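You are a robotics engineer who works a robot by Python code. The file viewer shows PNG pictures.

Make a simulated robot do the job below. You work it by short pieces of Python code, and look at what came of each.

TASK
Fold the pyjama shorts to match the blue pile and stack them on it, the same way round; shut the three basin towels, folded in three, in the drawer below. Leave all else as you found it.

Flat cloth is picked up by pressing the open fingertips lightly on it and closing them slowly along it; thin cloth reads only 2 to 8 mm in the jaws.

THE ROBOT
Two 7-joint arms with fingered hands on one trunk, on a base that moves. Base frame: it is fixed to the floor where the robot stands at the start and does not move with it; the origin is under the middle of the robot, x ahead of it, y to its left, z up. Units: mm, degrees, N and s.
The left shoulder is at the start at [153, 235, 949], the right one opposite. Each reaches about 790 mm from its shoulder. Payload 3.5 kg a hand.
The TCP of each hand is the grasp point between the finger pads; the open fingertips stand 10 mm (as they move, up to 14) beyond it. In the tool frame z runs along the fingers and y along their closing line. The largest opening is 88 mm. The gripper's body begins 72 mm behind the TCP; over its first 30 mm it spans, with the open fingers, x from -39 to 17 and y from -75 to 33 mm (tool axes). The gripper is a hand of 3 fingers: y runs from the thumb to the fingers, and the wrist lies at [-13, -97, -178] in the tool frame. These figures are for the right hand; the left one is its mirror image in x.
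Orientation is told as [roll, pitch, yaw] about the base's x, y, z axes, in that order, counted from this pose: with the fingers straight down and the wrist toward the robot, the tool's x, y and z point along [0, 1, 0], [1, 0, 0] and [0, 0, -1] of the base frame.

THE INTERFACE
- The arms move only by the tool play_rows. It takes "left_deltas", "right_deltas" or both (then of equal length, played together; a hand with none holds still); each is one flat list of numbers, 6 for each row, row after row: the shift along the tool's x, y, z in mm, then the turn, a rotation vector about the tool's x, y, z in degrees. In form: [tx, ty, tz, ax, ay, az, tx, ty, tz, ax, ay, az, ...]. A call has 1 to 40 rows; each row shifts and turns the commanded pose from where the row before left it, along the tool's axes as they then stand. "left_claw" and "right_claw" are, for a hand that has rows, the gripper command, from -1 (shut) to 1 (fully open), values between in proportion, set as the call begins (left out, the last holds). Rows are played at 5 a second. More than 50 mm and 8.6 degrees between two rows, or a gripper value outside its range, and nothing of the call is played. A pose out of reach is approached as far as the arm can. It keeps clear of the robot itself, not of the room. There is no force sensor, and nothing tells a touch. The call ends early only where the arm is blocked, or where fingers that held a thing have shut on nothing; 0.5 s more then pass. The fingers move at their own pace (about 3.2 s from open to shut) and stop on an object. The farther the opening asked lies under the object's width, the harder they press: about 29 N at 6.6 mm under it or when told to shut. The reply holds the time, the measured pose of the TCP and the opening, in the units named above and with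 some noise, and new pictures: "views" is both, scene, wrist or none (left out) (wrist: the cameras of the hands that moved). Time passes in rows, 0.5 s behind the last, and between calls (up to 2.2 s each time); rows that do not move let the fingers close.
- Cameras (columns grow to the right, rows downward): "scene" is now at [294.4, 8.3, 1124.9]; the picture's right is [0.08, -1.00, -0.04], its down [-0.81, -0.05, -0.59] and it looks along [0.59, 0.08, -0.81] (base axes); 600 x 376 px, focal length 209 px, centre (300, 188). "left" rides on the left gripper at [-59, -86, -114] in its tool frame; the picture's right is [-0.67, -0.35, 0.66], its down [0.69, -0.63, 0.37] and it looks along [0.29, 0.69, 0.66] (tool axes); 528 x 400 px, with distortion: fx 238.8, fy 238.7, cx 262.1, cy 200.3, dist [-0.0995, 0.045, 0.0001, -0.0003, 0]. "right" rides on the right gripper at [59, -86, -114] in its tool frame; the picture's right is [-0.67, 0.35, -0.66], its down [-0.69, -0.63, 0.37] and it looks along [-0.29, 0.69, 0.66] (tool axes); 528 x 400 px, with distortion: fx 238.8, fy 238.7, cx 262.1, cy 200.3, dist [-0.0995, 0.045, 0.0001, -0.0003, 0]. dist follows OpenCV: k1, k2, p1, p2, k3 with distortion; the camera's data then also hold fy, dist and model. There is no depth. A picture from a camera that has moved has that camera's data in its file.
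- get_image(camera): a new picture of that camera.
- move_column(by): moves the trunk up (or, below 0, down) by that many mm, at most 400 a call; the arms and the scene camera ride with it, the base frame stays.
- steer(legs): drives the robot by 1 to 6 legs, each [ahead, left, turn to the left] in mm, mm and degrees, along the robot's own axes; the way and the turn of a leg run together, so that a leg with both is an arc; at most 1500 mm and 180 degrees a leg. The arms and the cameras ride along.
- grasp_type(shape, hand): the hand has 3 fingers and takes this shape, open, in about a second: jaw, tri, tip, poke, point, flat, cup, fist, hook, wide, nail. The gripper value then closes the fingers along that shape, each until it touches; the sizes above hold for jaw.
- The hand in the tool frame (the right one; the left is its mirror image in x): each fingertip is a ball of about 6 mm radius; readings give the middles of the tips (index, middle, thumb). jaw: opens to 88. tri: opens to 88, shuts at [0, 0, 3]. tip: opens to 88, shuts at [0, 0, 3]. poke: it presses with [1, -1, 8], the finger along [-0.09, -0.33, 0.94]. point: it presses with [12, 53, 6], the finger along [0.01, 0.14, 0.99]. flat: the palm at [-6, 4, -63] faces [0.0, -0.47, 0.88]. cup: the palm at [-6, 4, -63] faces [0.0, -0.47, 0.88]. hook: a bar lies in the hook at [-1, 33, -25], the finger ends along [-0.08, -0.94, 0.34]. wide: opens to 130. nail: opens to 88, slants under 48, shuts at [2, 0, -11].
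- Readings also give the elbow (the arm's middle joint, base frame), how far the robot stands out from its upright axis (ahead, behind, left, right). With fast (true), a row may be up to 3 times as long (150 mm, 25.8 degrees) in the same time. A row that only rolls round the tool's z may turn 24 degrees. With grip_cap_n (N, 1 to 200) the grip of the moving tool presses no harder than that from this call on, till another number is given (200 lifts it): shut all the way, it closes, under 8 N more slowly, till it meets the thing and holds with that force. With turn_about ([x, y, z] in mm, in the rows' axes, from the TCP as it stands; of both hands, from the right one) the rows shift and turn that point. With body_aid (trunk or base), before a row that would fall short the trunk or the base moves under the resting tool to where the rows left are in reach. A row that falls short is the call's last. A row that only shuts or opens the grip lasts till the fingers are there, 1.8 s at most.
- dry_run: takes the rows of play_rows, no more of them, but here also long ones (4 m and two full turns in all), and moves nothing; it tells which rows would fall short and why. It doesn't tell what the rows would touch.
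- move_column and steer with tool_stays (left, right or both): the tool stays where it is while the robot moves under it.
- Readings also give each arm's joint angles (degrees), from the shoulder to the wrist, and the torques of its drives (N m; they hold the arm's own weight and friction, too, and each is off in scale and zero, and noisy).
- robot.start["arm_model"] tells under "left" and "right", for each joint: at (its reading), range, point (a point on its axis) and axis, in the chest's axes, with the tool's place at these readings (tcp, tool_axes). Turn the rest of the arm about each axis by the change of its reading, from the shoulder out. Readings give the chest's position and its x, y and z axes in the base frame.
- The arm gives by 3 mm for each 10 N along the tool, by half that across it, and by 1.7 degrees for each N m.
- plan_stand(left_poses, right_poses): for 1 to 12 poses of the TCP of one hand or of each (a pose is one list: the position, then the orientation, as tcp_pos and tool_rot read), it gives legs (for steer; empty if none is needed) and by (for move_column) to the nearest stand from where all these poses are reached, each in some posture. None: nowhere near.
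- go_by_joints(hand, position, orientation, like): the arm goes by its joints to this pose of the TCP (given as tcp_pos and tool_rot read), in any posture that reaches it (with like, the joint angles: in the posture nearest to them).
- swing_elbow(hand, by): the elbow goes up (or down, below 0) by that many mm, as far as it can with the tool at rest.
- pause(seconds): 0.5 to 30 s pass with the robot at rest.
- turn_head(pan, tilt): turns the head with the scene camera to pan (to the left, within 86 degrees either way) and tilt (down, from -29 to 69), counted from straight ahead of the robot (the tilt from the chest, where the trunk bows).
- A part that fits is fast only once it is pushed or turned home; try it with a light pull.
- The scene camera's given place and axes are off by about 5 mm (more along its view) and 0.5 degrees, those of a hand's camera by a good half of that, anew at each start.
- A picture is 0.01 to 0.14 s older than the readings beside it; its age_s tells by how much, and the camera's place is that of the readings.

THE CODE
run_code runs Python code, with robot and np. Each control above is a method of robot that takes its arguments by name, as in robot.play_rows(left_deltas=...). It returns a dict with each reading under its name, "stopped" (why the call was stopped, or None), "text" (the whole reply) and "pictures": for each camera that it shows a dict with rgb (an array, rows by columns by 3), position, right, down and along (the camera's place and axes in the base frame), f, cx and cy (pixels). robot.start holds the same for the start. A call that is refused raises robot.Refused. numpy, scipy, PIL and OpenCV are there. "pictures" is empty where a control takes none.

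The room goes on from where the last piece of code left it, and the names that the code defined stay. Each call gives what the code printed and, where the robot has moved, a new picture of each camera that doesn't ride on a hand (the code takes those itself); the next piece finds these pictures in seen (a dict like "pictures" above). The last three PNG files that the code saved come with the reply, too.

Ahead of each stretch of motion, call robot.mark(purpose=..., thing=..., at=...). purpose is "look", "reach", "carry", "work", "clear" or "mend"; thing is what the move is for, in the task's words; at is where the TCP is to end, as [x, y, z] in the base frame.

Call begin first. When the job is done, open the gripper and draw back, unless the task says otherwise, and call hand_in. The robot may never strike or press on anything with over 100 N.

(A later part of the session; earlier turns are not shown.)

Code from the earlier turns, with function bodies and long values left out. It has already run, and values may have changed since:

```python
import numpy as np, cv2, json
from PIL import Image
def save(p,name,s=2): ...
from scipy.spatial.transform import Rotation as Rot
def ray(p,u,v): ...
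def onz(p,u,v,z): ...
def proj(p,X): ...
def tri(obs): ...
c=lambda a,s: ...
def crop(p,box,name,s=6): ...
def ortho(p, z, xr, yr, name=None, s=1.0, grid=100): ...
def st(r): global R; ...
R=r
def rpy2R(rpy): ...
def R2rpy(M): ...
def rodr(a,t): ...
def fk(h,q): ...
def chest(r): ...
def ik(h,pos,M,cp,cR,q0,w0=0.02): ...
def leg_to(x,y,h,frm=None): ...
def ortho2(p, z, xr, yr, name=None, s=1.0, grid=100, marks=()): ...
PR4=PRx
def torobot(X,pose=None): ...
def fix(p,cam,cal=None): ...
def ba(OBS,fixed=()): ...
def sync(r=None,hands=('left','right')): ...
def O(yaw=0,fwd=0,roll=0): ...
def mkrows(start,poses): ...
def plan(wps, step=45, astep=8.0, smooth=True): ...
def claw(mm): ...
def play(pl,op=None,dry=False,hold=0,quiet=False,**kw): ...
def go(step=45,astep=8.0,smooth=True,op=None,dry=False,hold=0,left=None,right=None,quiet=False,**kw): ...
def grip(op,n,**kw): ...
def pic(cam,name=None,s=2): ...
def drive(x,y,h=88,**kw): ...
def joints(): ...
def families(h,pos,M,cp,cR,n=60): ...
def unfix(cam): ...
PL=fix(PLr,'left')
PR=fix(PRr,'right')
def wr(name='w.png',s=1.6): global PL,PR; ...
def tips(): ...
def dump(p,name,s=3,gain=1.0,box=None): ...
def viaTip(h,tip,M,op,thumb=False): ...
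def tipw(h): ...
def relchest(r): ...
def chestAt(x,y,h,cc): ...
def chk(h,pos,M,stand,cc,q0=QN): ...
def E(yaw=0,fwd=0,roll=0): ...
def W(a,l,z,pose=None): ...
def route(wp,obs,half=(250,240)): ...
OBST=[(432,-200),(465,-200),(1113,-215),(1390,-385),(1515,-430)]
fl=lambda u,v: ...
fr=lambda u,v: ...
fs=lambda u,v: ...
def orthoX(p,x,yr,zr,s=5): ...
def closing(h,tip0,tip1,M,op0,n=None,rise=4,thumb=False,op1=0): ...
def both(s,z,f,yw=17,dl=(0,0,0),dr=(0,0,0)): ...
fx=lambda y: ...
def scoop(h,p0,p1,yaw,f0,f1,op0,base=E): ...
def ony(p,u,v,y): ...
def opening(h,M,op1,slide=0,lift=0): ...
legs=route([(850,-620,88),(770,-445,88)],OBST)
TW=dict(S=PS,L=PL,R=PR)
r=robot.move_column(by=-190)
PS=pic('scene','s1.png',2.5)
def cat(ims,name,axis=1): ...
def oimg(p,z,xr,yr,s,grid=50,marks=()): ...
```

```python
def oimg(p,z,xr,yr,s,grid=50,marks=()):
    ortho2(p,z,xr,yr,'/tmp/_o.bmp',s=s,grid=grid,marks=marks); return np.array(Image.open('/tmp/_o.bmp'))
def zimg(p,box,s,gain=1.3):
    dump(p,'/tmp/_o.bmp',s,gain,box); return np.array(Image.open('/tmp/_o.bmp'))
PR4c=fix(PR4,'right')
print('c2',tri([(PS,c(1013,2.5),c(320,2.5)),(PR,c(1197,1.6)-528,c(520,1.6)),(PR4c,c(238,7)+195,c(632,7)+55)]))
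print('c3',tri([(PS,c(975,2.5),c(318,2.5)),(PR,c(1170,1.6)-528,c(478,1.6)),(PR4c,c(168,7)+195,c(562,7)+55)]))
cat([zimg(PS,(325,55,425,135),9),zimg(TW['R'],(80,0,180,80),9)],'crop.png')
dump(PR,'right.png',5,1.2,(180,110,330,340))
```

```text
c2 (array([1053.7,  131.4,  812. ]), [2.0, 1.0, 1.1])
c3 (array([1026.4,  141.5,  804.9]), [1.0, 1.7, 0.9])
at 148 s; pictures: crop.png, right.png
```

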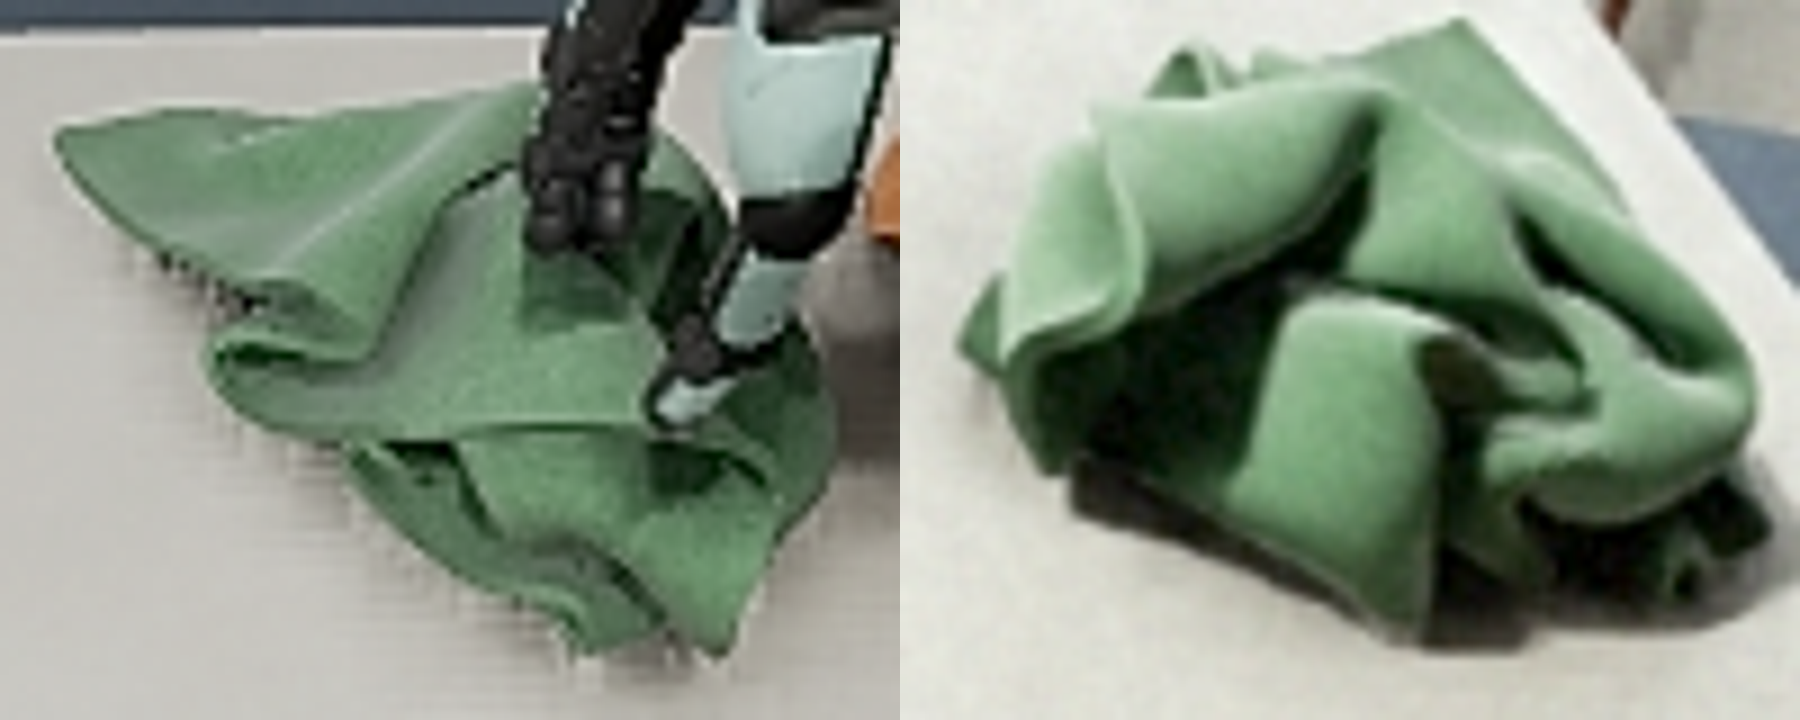

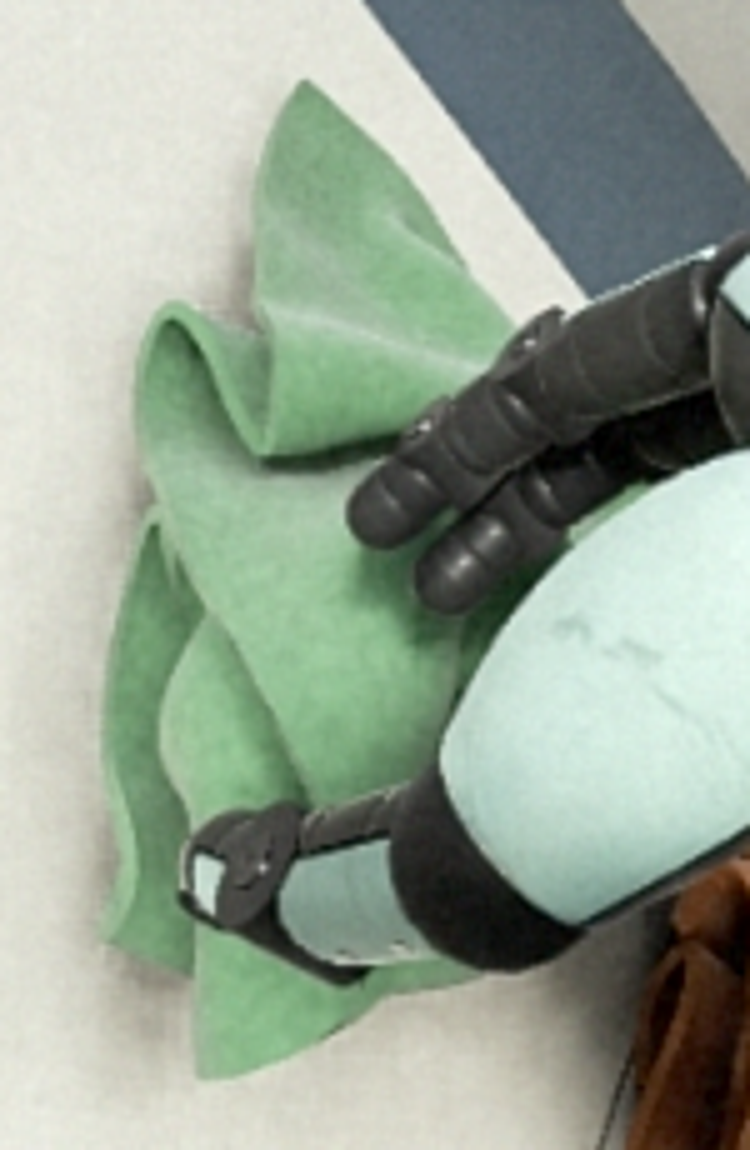

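```python
def A(yaw,fwd=0,roll=0): return rpy2R([roll,-fwd,yaw])
robot.mark(purpose='reach',thing='free corner of the green basin towel',at=[945,348,808])
Mg=A(66)
wp=[([965,290,890],A(78)),([945,348,845],Mg),([945,348,808],Mg)]
go(right=wp,dry=True)
go(right=wp,step=[35,25,9],op={'right':46},hold=1); print(tipw('right')); wr(); joints()
```

```text
DRY 6 every row is in reach
right fingertips at the last pose, as now bent (base frame): [[952.0, 376.0, 802.0], [964.0, 371.0, 803.0], [933.0, 322.0, 804.0]]
t: 151.1 | stopped: None | left_tcp_pos: [593.9, 63.5, 898.0] | left_tool_rot: [0.1, -5.0, 75.4] | left_opening: 44.2 | right_tcp_pos: [944.0, 350.0, 810.3] | right_tool_rot: [-0.1, 0.1, 66.2] | right_opening: 45.8 | robot x, y, heading: [775.0, -444.0, 88.1]
[[950.9 379.3 806.5]
 [964.1 373.  807.5]
 [932.6 323.  808.5]]
[[82.3, 86.1, -37.1, 137.4, 99.4, -94.7, 90.7], [104.0, 28.9, -57.7, 39.7, 71.3, -87.9, 81.5]] [[289.0, -138.0, 1013.0], [1032.0, -9.0, 969.0]] [-79.0, 376.0]
at 151 s; pictures: scene, w.png
```

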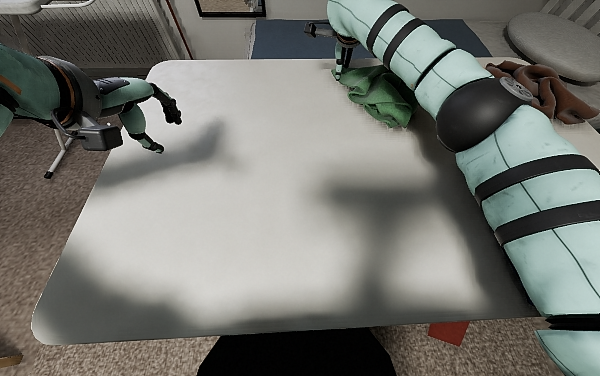

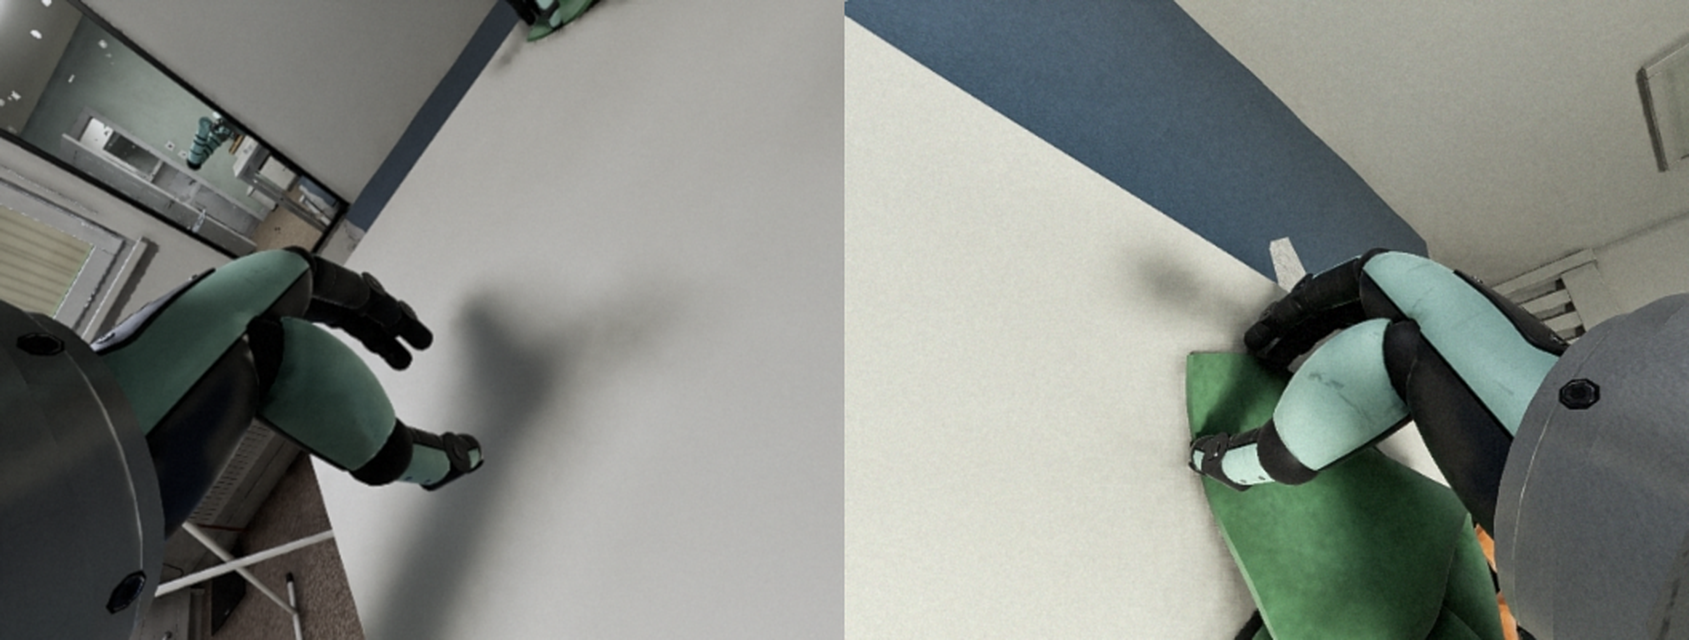

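```python
grip({'right':0},2); tips(); wr('w0.png')
robot.mark(purpose='work',thing='lift the green basin towel by its corner so that it hangs open',at=[860,100,1380])
go(right=[([945,340,850],None),([940,300,920],A(70))],step=[15,30]); tips(); wr()
```

```text
t: 157.0 | stopped: None | left_tcp_pos: [594.0, 63.5, 898.5] | left_tool_rot: [0.1, -5.1, 75.4] | left_opening: 44.2 | right_tcp_pos: [943.6, 349.5, 809.7] | right_tool_rot: [-0.1, 0.4, 66.3] | right_opening: 0.0 | robot x, y, heading: [775.0, -444.0, 88.1]
tips [[-5.4, 28.2, 2.2], [9.4, 27.2, 3.1], [-0.6, -28.5, 2.3]] [[5.0, -3.9, 1.7], [-9.4, -3.3, 1.3], [-0.1, -15.7, 2.6]]
t: 159.6 | stopped: None | left_tcp_pos: [594.4, 64.3, 898.2] | left_tool_rot: [0.1, -5.0, 75.4] | left_opening: 44.2 | right_tcp_pos: [939.8, 301.0, 918.0] | right_tool_rot: [0.0, 0.2, 69.9] | right_opening: 0.0 | robot x, y, heading: [775.0, -444.0, 88.1]
tips [[-5.4, 28.2, 2.2], [9.4, 27.2, 3.1], [-0.6, -28.5, 2.3]] [[4.7, -2.4, 2.3], [-9.4, -3.3, 1.3], [-0.1, -15.7, 2.6]]
at 160 s; pictures: scene, w0.png, w.png
```

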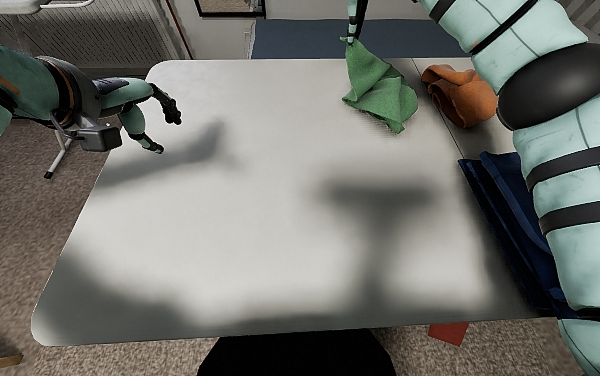

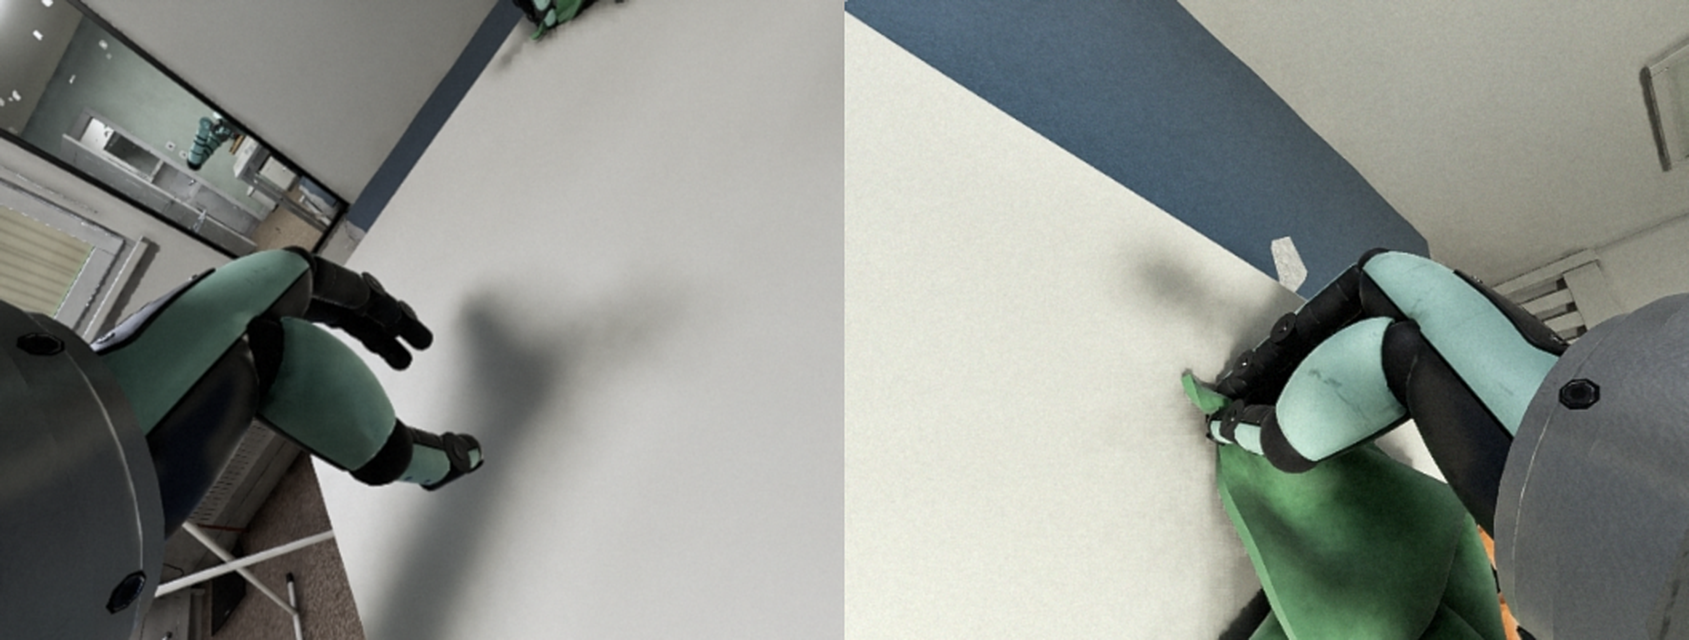

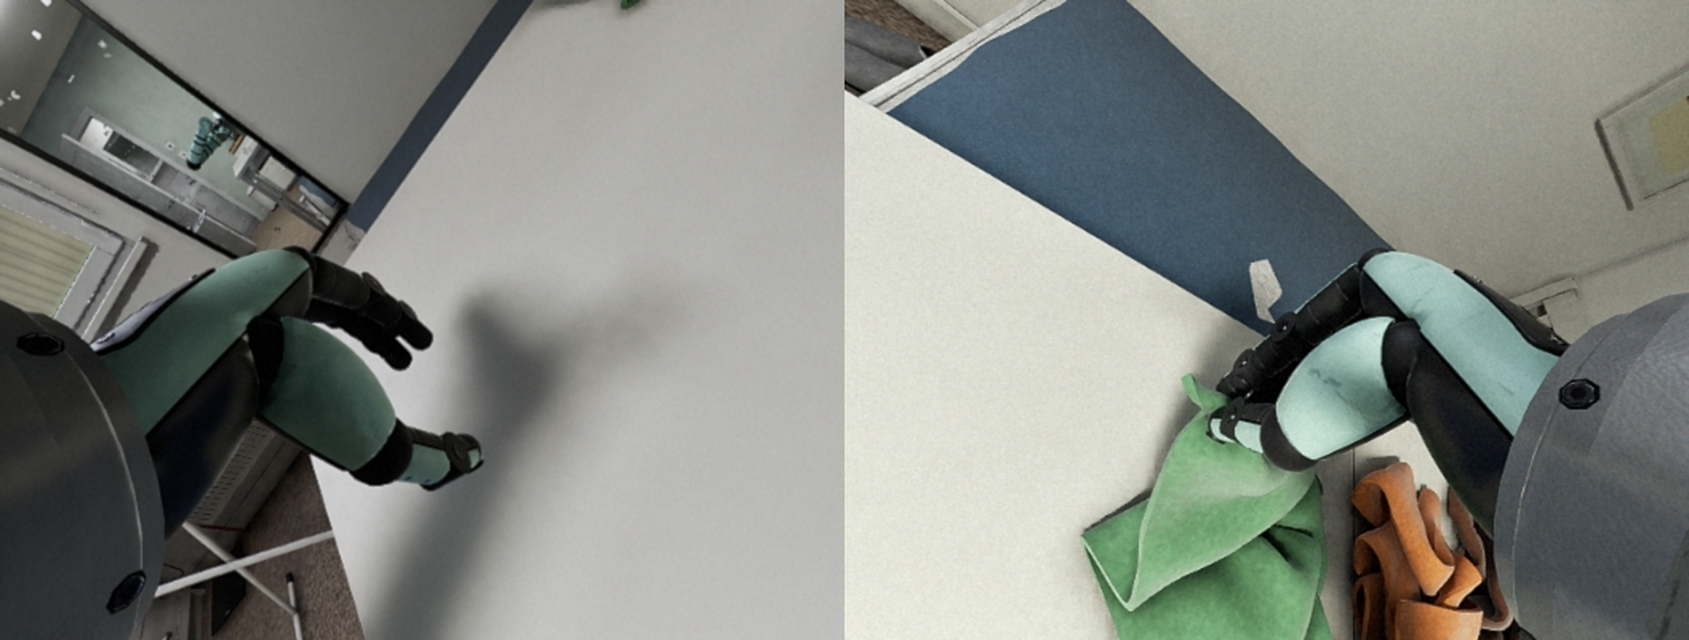

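```python
go(right=[([910,220,1030],A(80,12)),([860,130,1130],A(92,25))],step=35)
r=robot.move_column(by=290); st(r); sync(r); joints(); print(r['chest position'])
PS=pic('scene','s1.png',2.5); wr()
```

```text
t: 161.9 | stopped: None | left_tcp_pos: [594.3, 64.2, 898.0] | left_tool_rot: [0.1, -5.0, 75.4] | left_opening: 44.2 | right_tcp_pos: [861.2, 130.2, 1129.3] | right_tool_rot: [0.2, -25.0, 92.0] | right_opening: 0.0 | robot x, y, heading: [775.0, -444.0, 88.1]
t: 166.1 | stopped: None | left_tcp_pos: [594.3, 64.9, 1186.9] | left_tool_rot: [0.0, -4.9, 75.3] | left_opening: 44.2 | right_tcp_pos: [861.3, 132.0, 1417.2] | right_tool_rot: [0.1, -24.9, 91.9] | right_opening: 0.0 | robot x, y, heading: [775.0, -444.0, 88.1]
[[70.8, 70.1, -54.3, 115.6, 87.3, -82.7, 75.8], [103.0, 45.9, -56.2, 88.2, 84.1, -98.9, 89.2]] [[315.0, -198.0, 1318.0], [1113.0, -153.0, 1419.0]] [-369.0, 86.0]
[772.6, -464.8, 1291.3]
at 167 s; pictures: scene, s1.png, w.png
```

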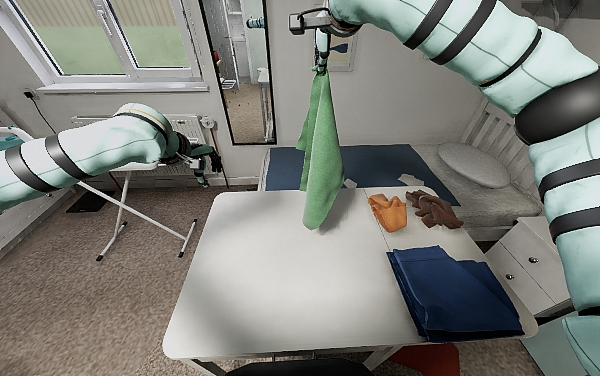

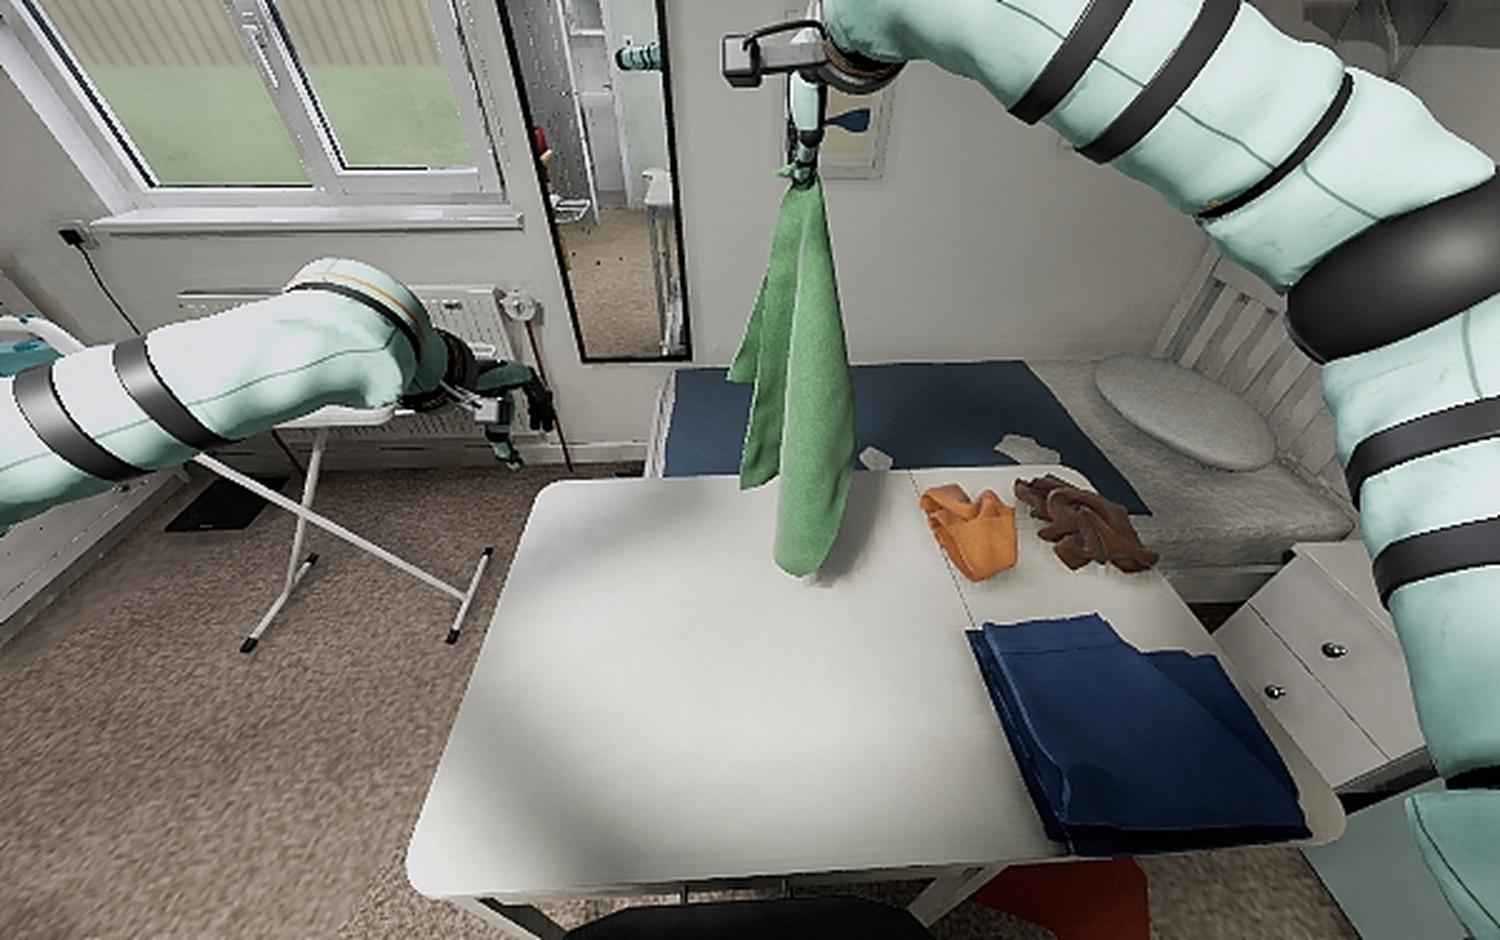

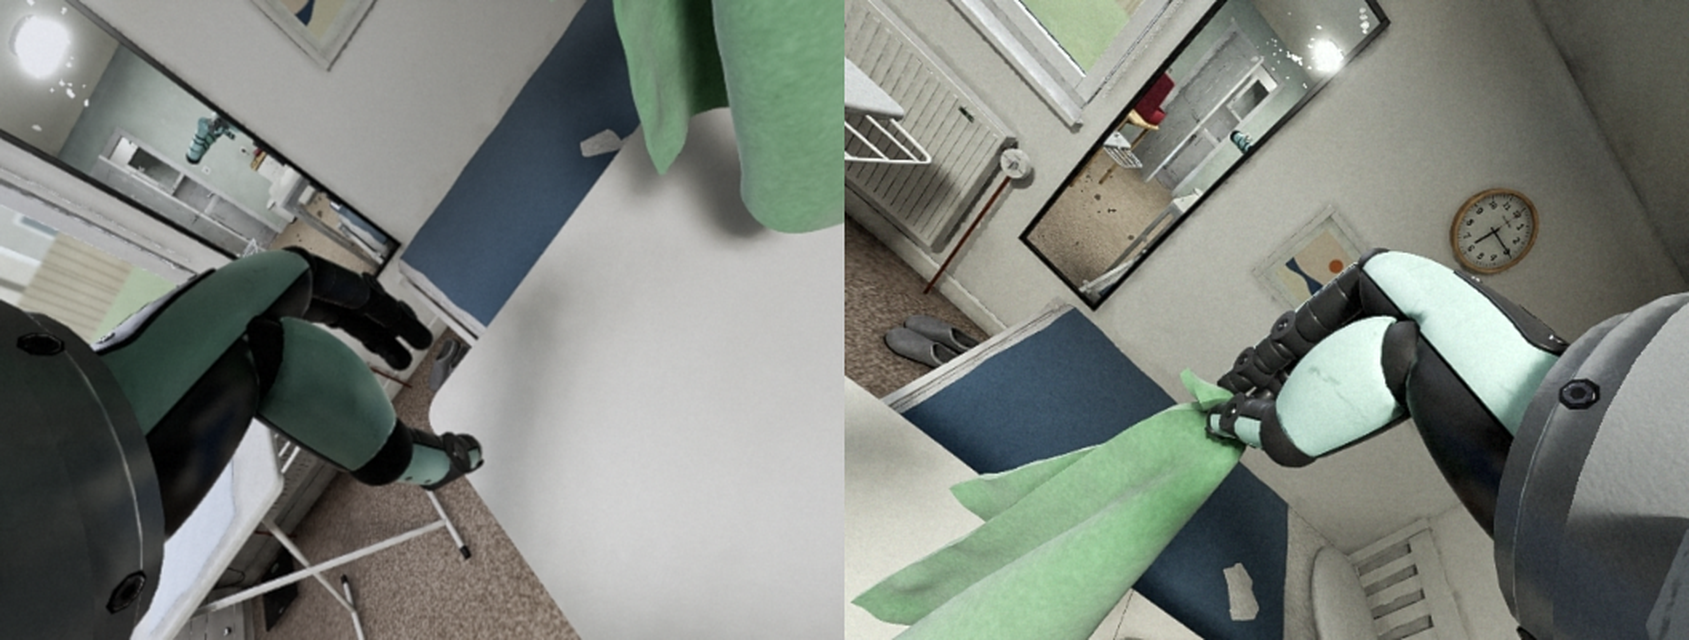

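```python
S=lambda u,v,s=2.5:(PS,c(u,s),c(v,s)); Lw=lambda u,v:(PL,c(u,1.6),c(v,1.6)); Rw=lambda u,v:(PR,c(u,1.6)-528,c(v,1.6))
a=tri([S(727,380),Rw(949,488)]); b=tri([S(742,490),Rw(851,603),Lw(662,174)]); print(a,b)
g=np.array(R['right_tcp_pos']); print(np.linalg.norm(a[0]-g),np.linalg.norm(b[0]-g))
cat([zimg(PS,(270,55,360,245),6,1.0)],'crop.png'); dump(PR,'right.png',5,1.0,(0,210,280,400))
```

```text
(array([ 803.2,  175.5, 1179.2]), [4.8, 4.8]) (array([ 819.7,  163.7, 1015.2]), [7.5, 4.8, 4.4])
248.82093963330334 405.38802399676285
at 167 s; pictures: crop.png, right.png
```

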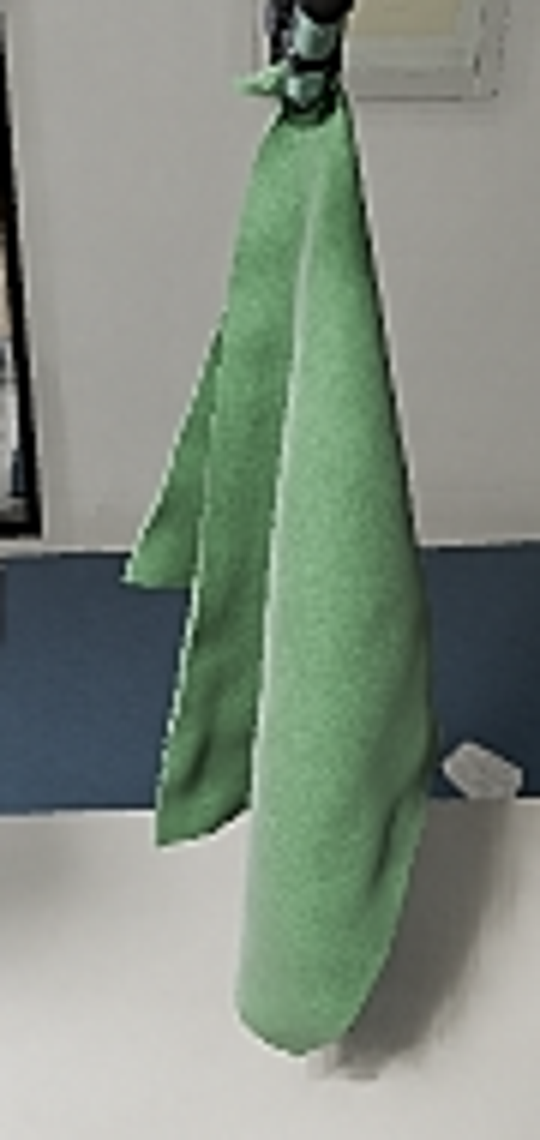

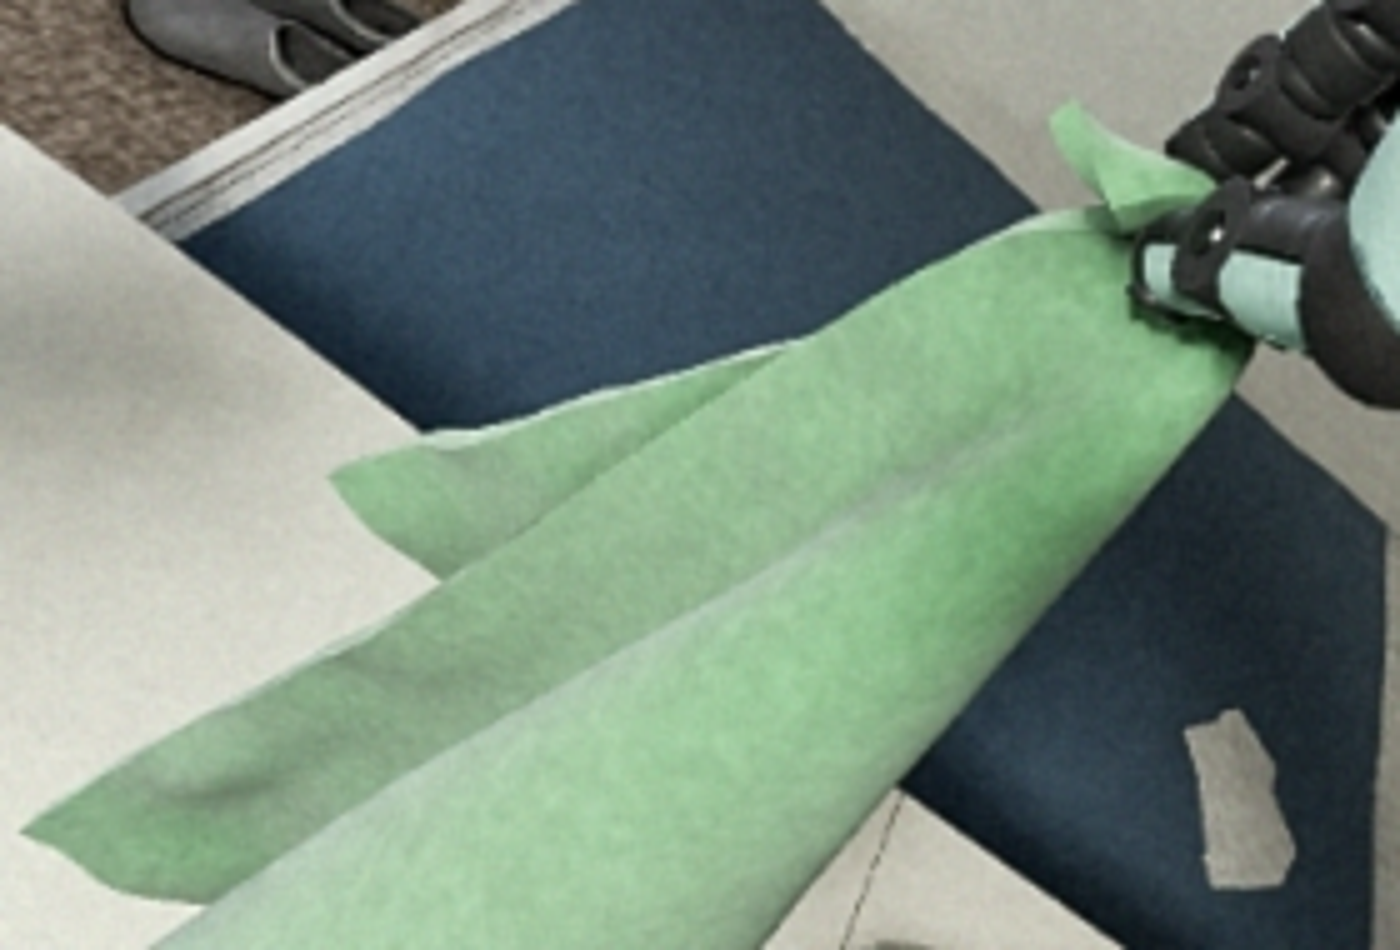

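```python
def Ry(a): return Rot.from_euler('y',a,degrees=True).as_matrix()
def Rz(a): return Rot.from_euler('z',a,degrees=True).as_matrix()
def Rx(a): return Rot.from_euler('x',a,degrees=True).as_matrix()
robot.mark(purpose='reach',thing='second corner of the green basin towel',at=[822,172,1195])
Mside=Ry(-70)@A(90)
print(Mside.round(2))
go(left=[([735,172,1225],Mside)],dry=True)
go(left=[([735,172,1225],Mside)],op={'left':50},hold=2); joints()
PS=pic('scene','s1.png',2.5); wr()
```

```text
[[-0.34  0.    0.94]
 [ 0.    1.    0.  ]
 [-0.94  0.   -0.34]]
DRY 9 every row is in reach
left fingertips at the last pose, as now bent (base frame): [[740.0, 198.0, 1232.0], [736.0, 198.0, 1218.0], [738.0, 141.0, 1227.0]]
t: 170.2 | stopped: None | left_tcp_pos: [736.6, 170.3, 1227.5] | left_tool_rot: [-69.8, -0.1, 90.1] | left_opening: 48.9 | right_tcp_pos: [861.8, 130.9, 1418.6] | right_tool_rot: [0.1, -25.0, 91.9] | right_opening: 0.0 | robot x, y, heading: [775.0, -444.0, 88.1]
[[58.7, 44.1, -39.3, 84.5, 92.2, -38.0, 73.0], [103.2, 46.0, -56.2, 88.4, 84.3, -99.1, 89.3]] [[395.0, -152.0, 1211.0], [1113.0, -154.0, 1420.0]] [-369.0, 86.0]
at 171 s; pictures: scene, s1.png, w.png
```

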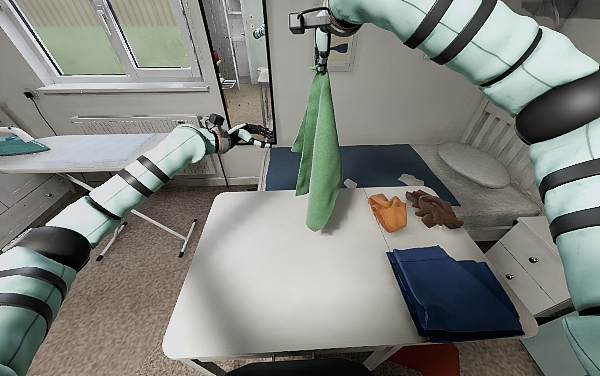

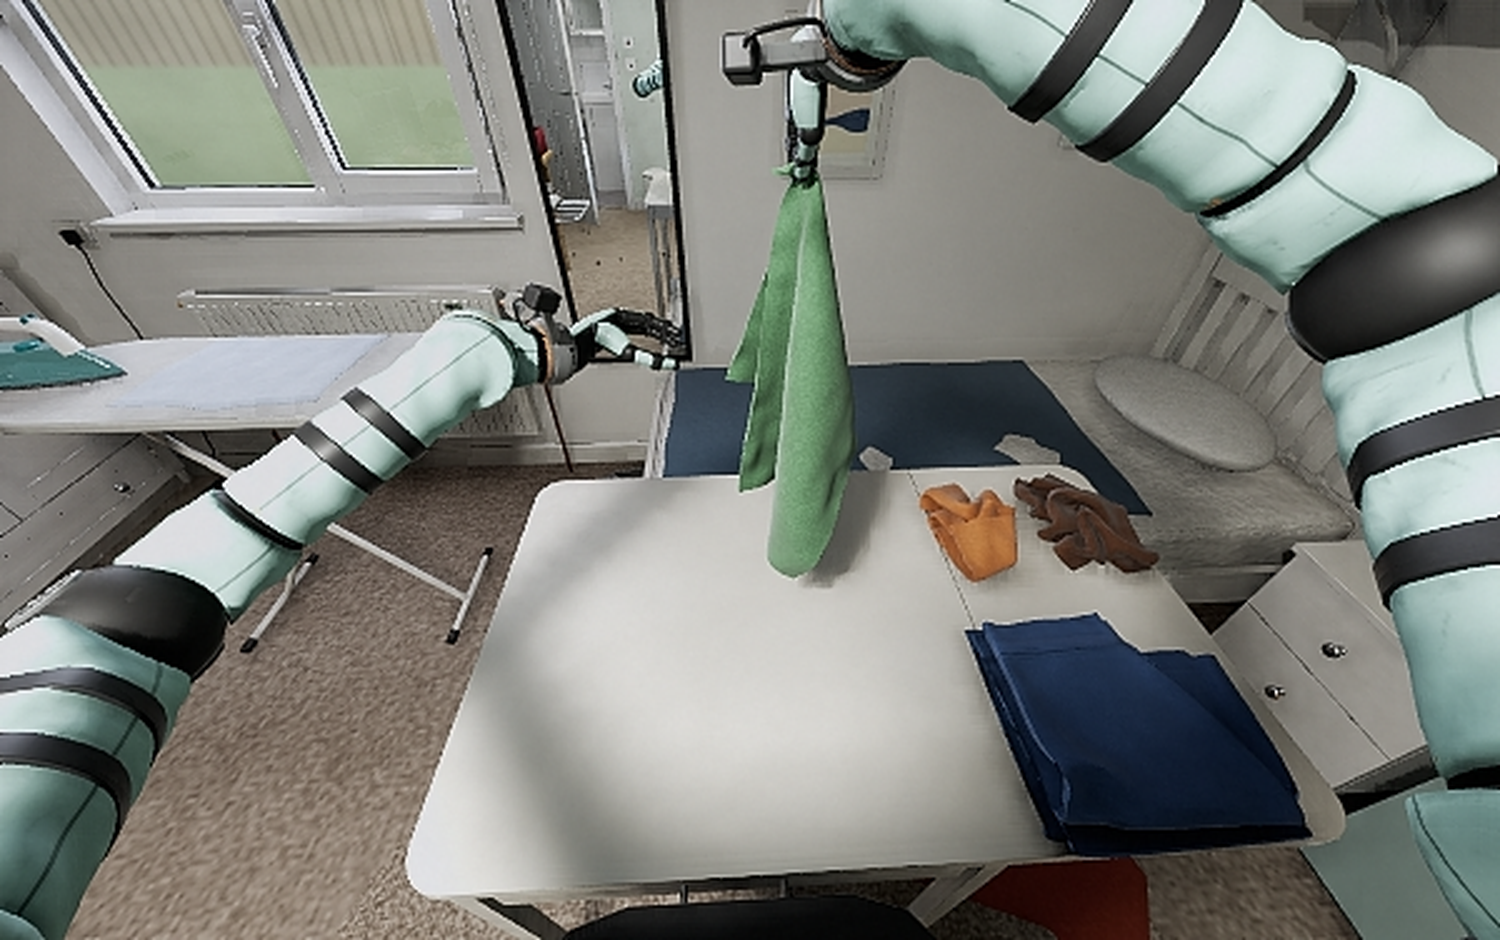

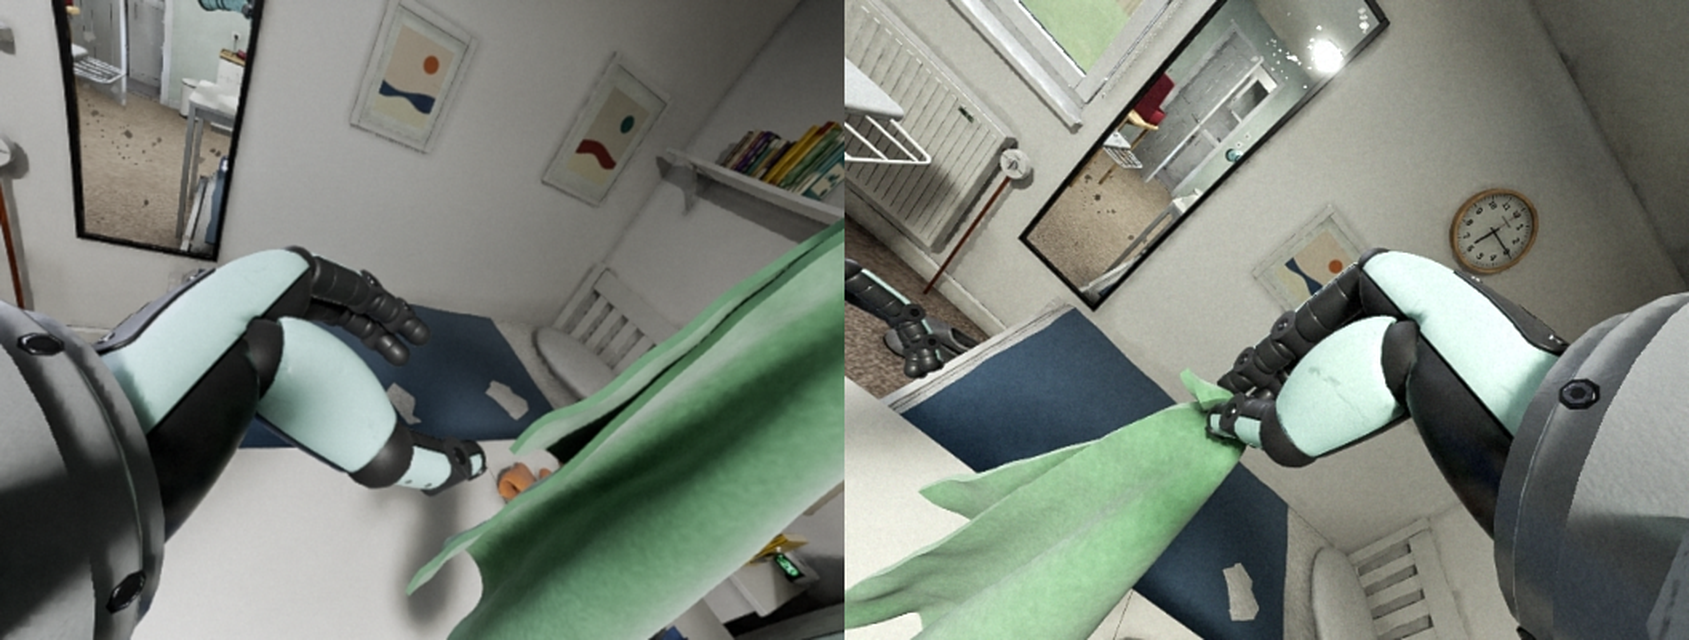

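```python
print(tri([S(725,380),Rw(919,491),Lw(511,453)]))
PS=pic('scene'); wr()
cat([zimg(PL,(280,190,420,330),6,1.0),zimg(PR,(10,240,150,380),6,1.0)],'crop.png'); dump(PS,'s1.png',10,1.0,(250,110,340,180))
```

```text
(array([ 796.8,  157.1, 1192.5]), [1.6, 0.4, 1.2])
at 172 s; pictures: w.png, crop.png, s1.png
```

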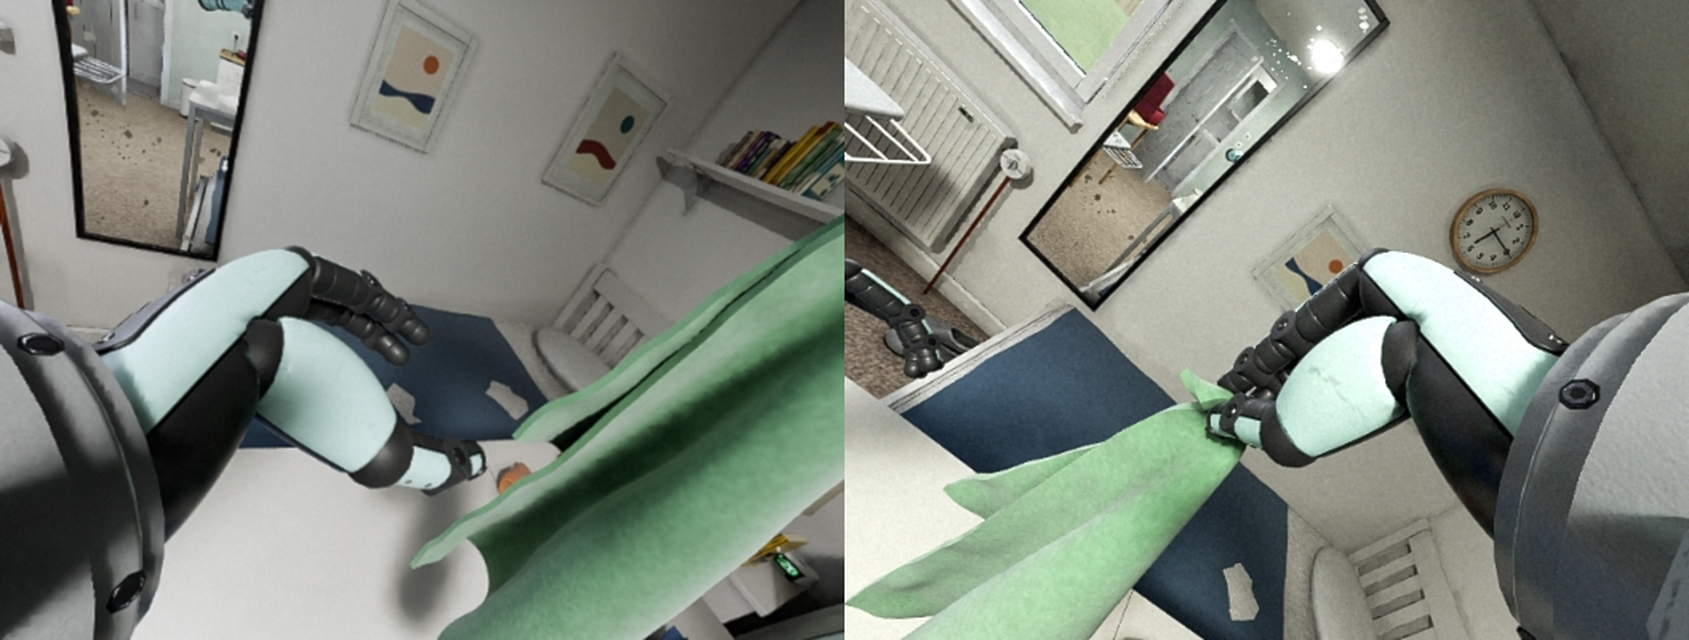

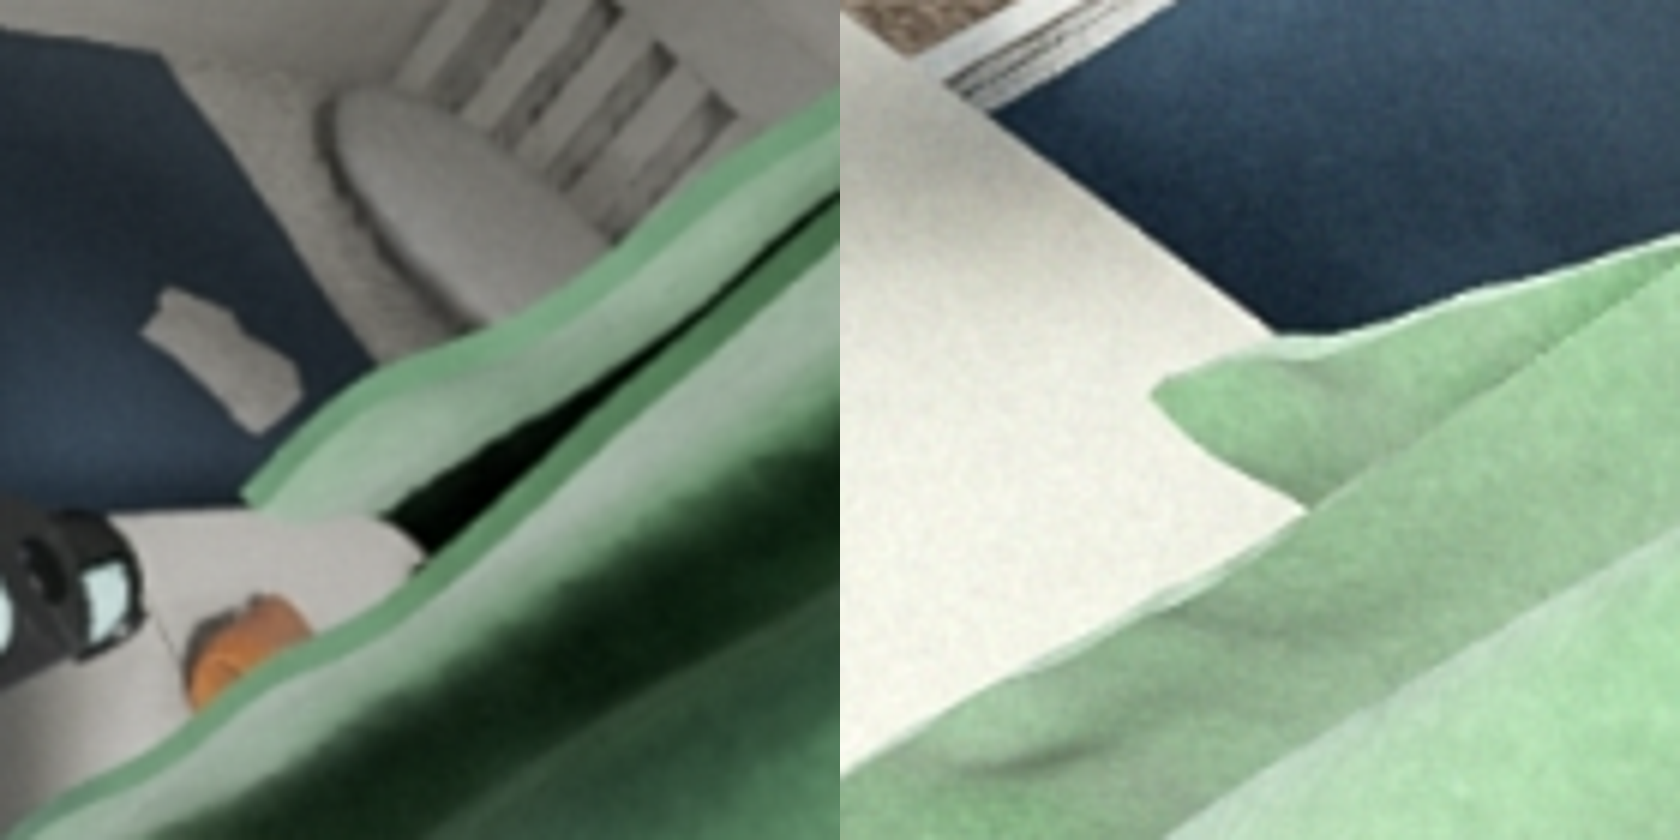

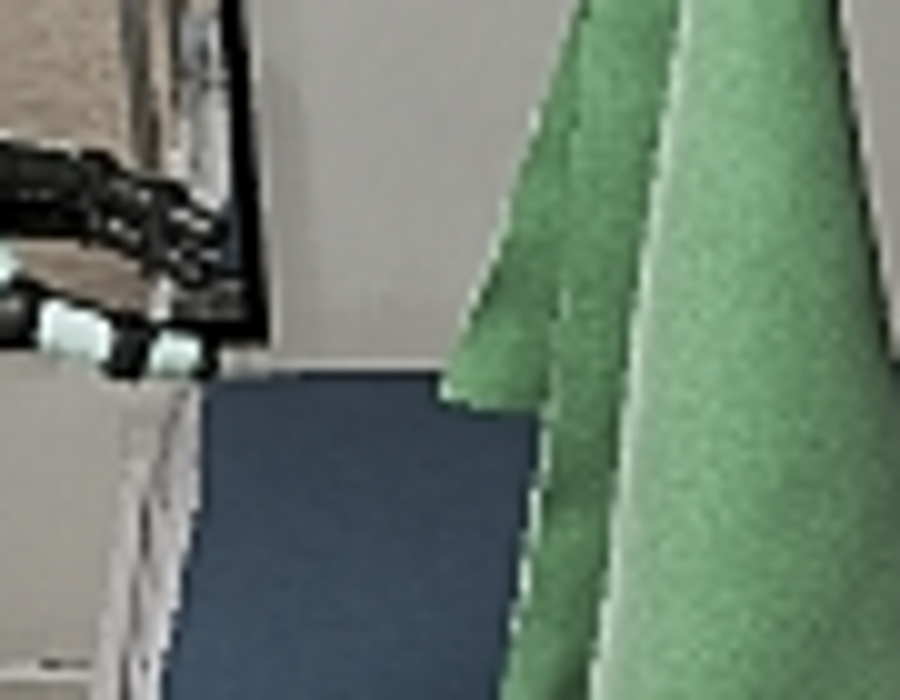

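```python
fl=lambda u,v:(PL,c(u,6)+280,c(v,6)+190); fr=lambda u,v:(PR,c(u-840,6)+10,c(v,6)+240); fs=lambda u,v:(PS,c(u,10)+250,c(v,10)+110)
print('corner',tri([fl(247,497),fr(1152,395),fs(440,398)]))
def match(a,curve):
    p=curve[0][0]; pts=np.array([[u,v] for _,u,v in curve]); best=None
    for i in range(len(pts)-1):
        for t in np.linspace(0,1,30):
            u,v=pts[i]*(1-t)+pts[i+1]*t; X,e=tri([a,(p,u,v)])
            if best is None or e[0]<best[1]: best=(X,e[0])
    return best
print('long',[match(fs(*q),[fl(840,205),fl(600,405),fl(420,575),fl(200,718),fl(30,835)]) for q in ((565,200),(555,330),(535,490))])
print('short',[match(fs(*q),[fl(840,105),fl(620,260),fl(380,378),fl(247,497)]) for q in ((510,200),(478,300))])
print('bottom',match(fs(520,412),[fr(1152,395),fr(1200,450),fr(1308,513)]))
```

```text
corner (array([ 807. ,  166.8, 1192.4]), [1.0, 1.1, 0.6])
long [(array([ 840.9,  150.8, 1260.5]), 0.3), (array([ 839.2,  153.6, 1220.3]), 0.0), (array([ 834.6,  156.7, 1165.9]), 0.1)]
short [(array([ 827. ,  158.5, 1257.2]), 0.2), (array([ 819. ,  167.7, 1223. ]), 0.2)]
bottom (array([ 830.8,  166.6, 1186.6]), 0.0)
at 172 s; pictures: none, as the robot has not moved
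```

```python
go(left=[([790,164,1212],None),([820,164,1203],None)],step=[20,10],op={'left':42},hold=1); wr('w0.png')
grip({'left':0},2); tips(); wr(); PS=pic('scene'); dump(PS,'s1.png',10,1.0,(250,110,340,180))
```

```text
t: 174.5 | stopped: None | left_tcp_pos: [820.2, 162.5, 1205.6] | left_tool_rot: [-69.8, -0.1, 90.2] | left_opening: 41.4 | right_tcp_pos: [862.3, 131.0, 1418.7] | right_tool_rot: [0.1, -25.0, 91.9] | right_opening: 0.0 | robot x, y, heading: [775.0, -444.0, 88.1]
t: 177.2 | stopped: None | left_tcp_pos: [820.7, 162.5, 1205.5] | left_tool_rot: [-69.8, -0.1, 90.1] | left_opening: 0.0 | right_tcp_pos: [862.3, 131.0, 1418.7] | right_tool_rot: [0.1, -25.0, 91.9] | right_opening: 0.0 | robot x, y, heading: [775.0, -444.0, 88.1]
tips [[-4.7, 1.2, 3.3], [9.6, -2.0, 2.3], [-1.0, -9.3, 4.4]] [[4.4, -1.4, 1.4], [-9.4, -2.8, 2.9], [0.5, -13.8, 2.5]]
at 178 s; pictures: scene, w0.png, w.png, s1.png
```

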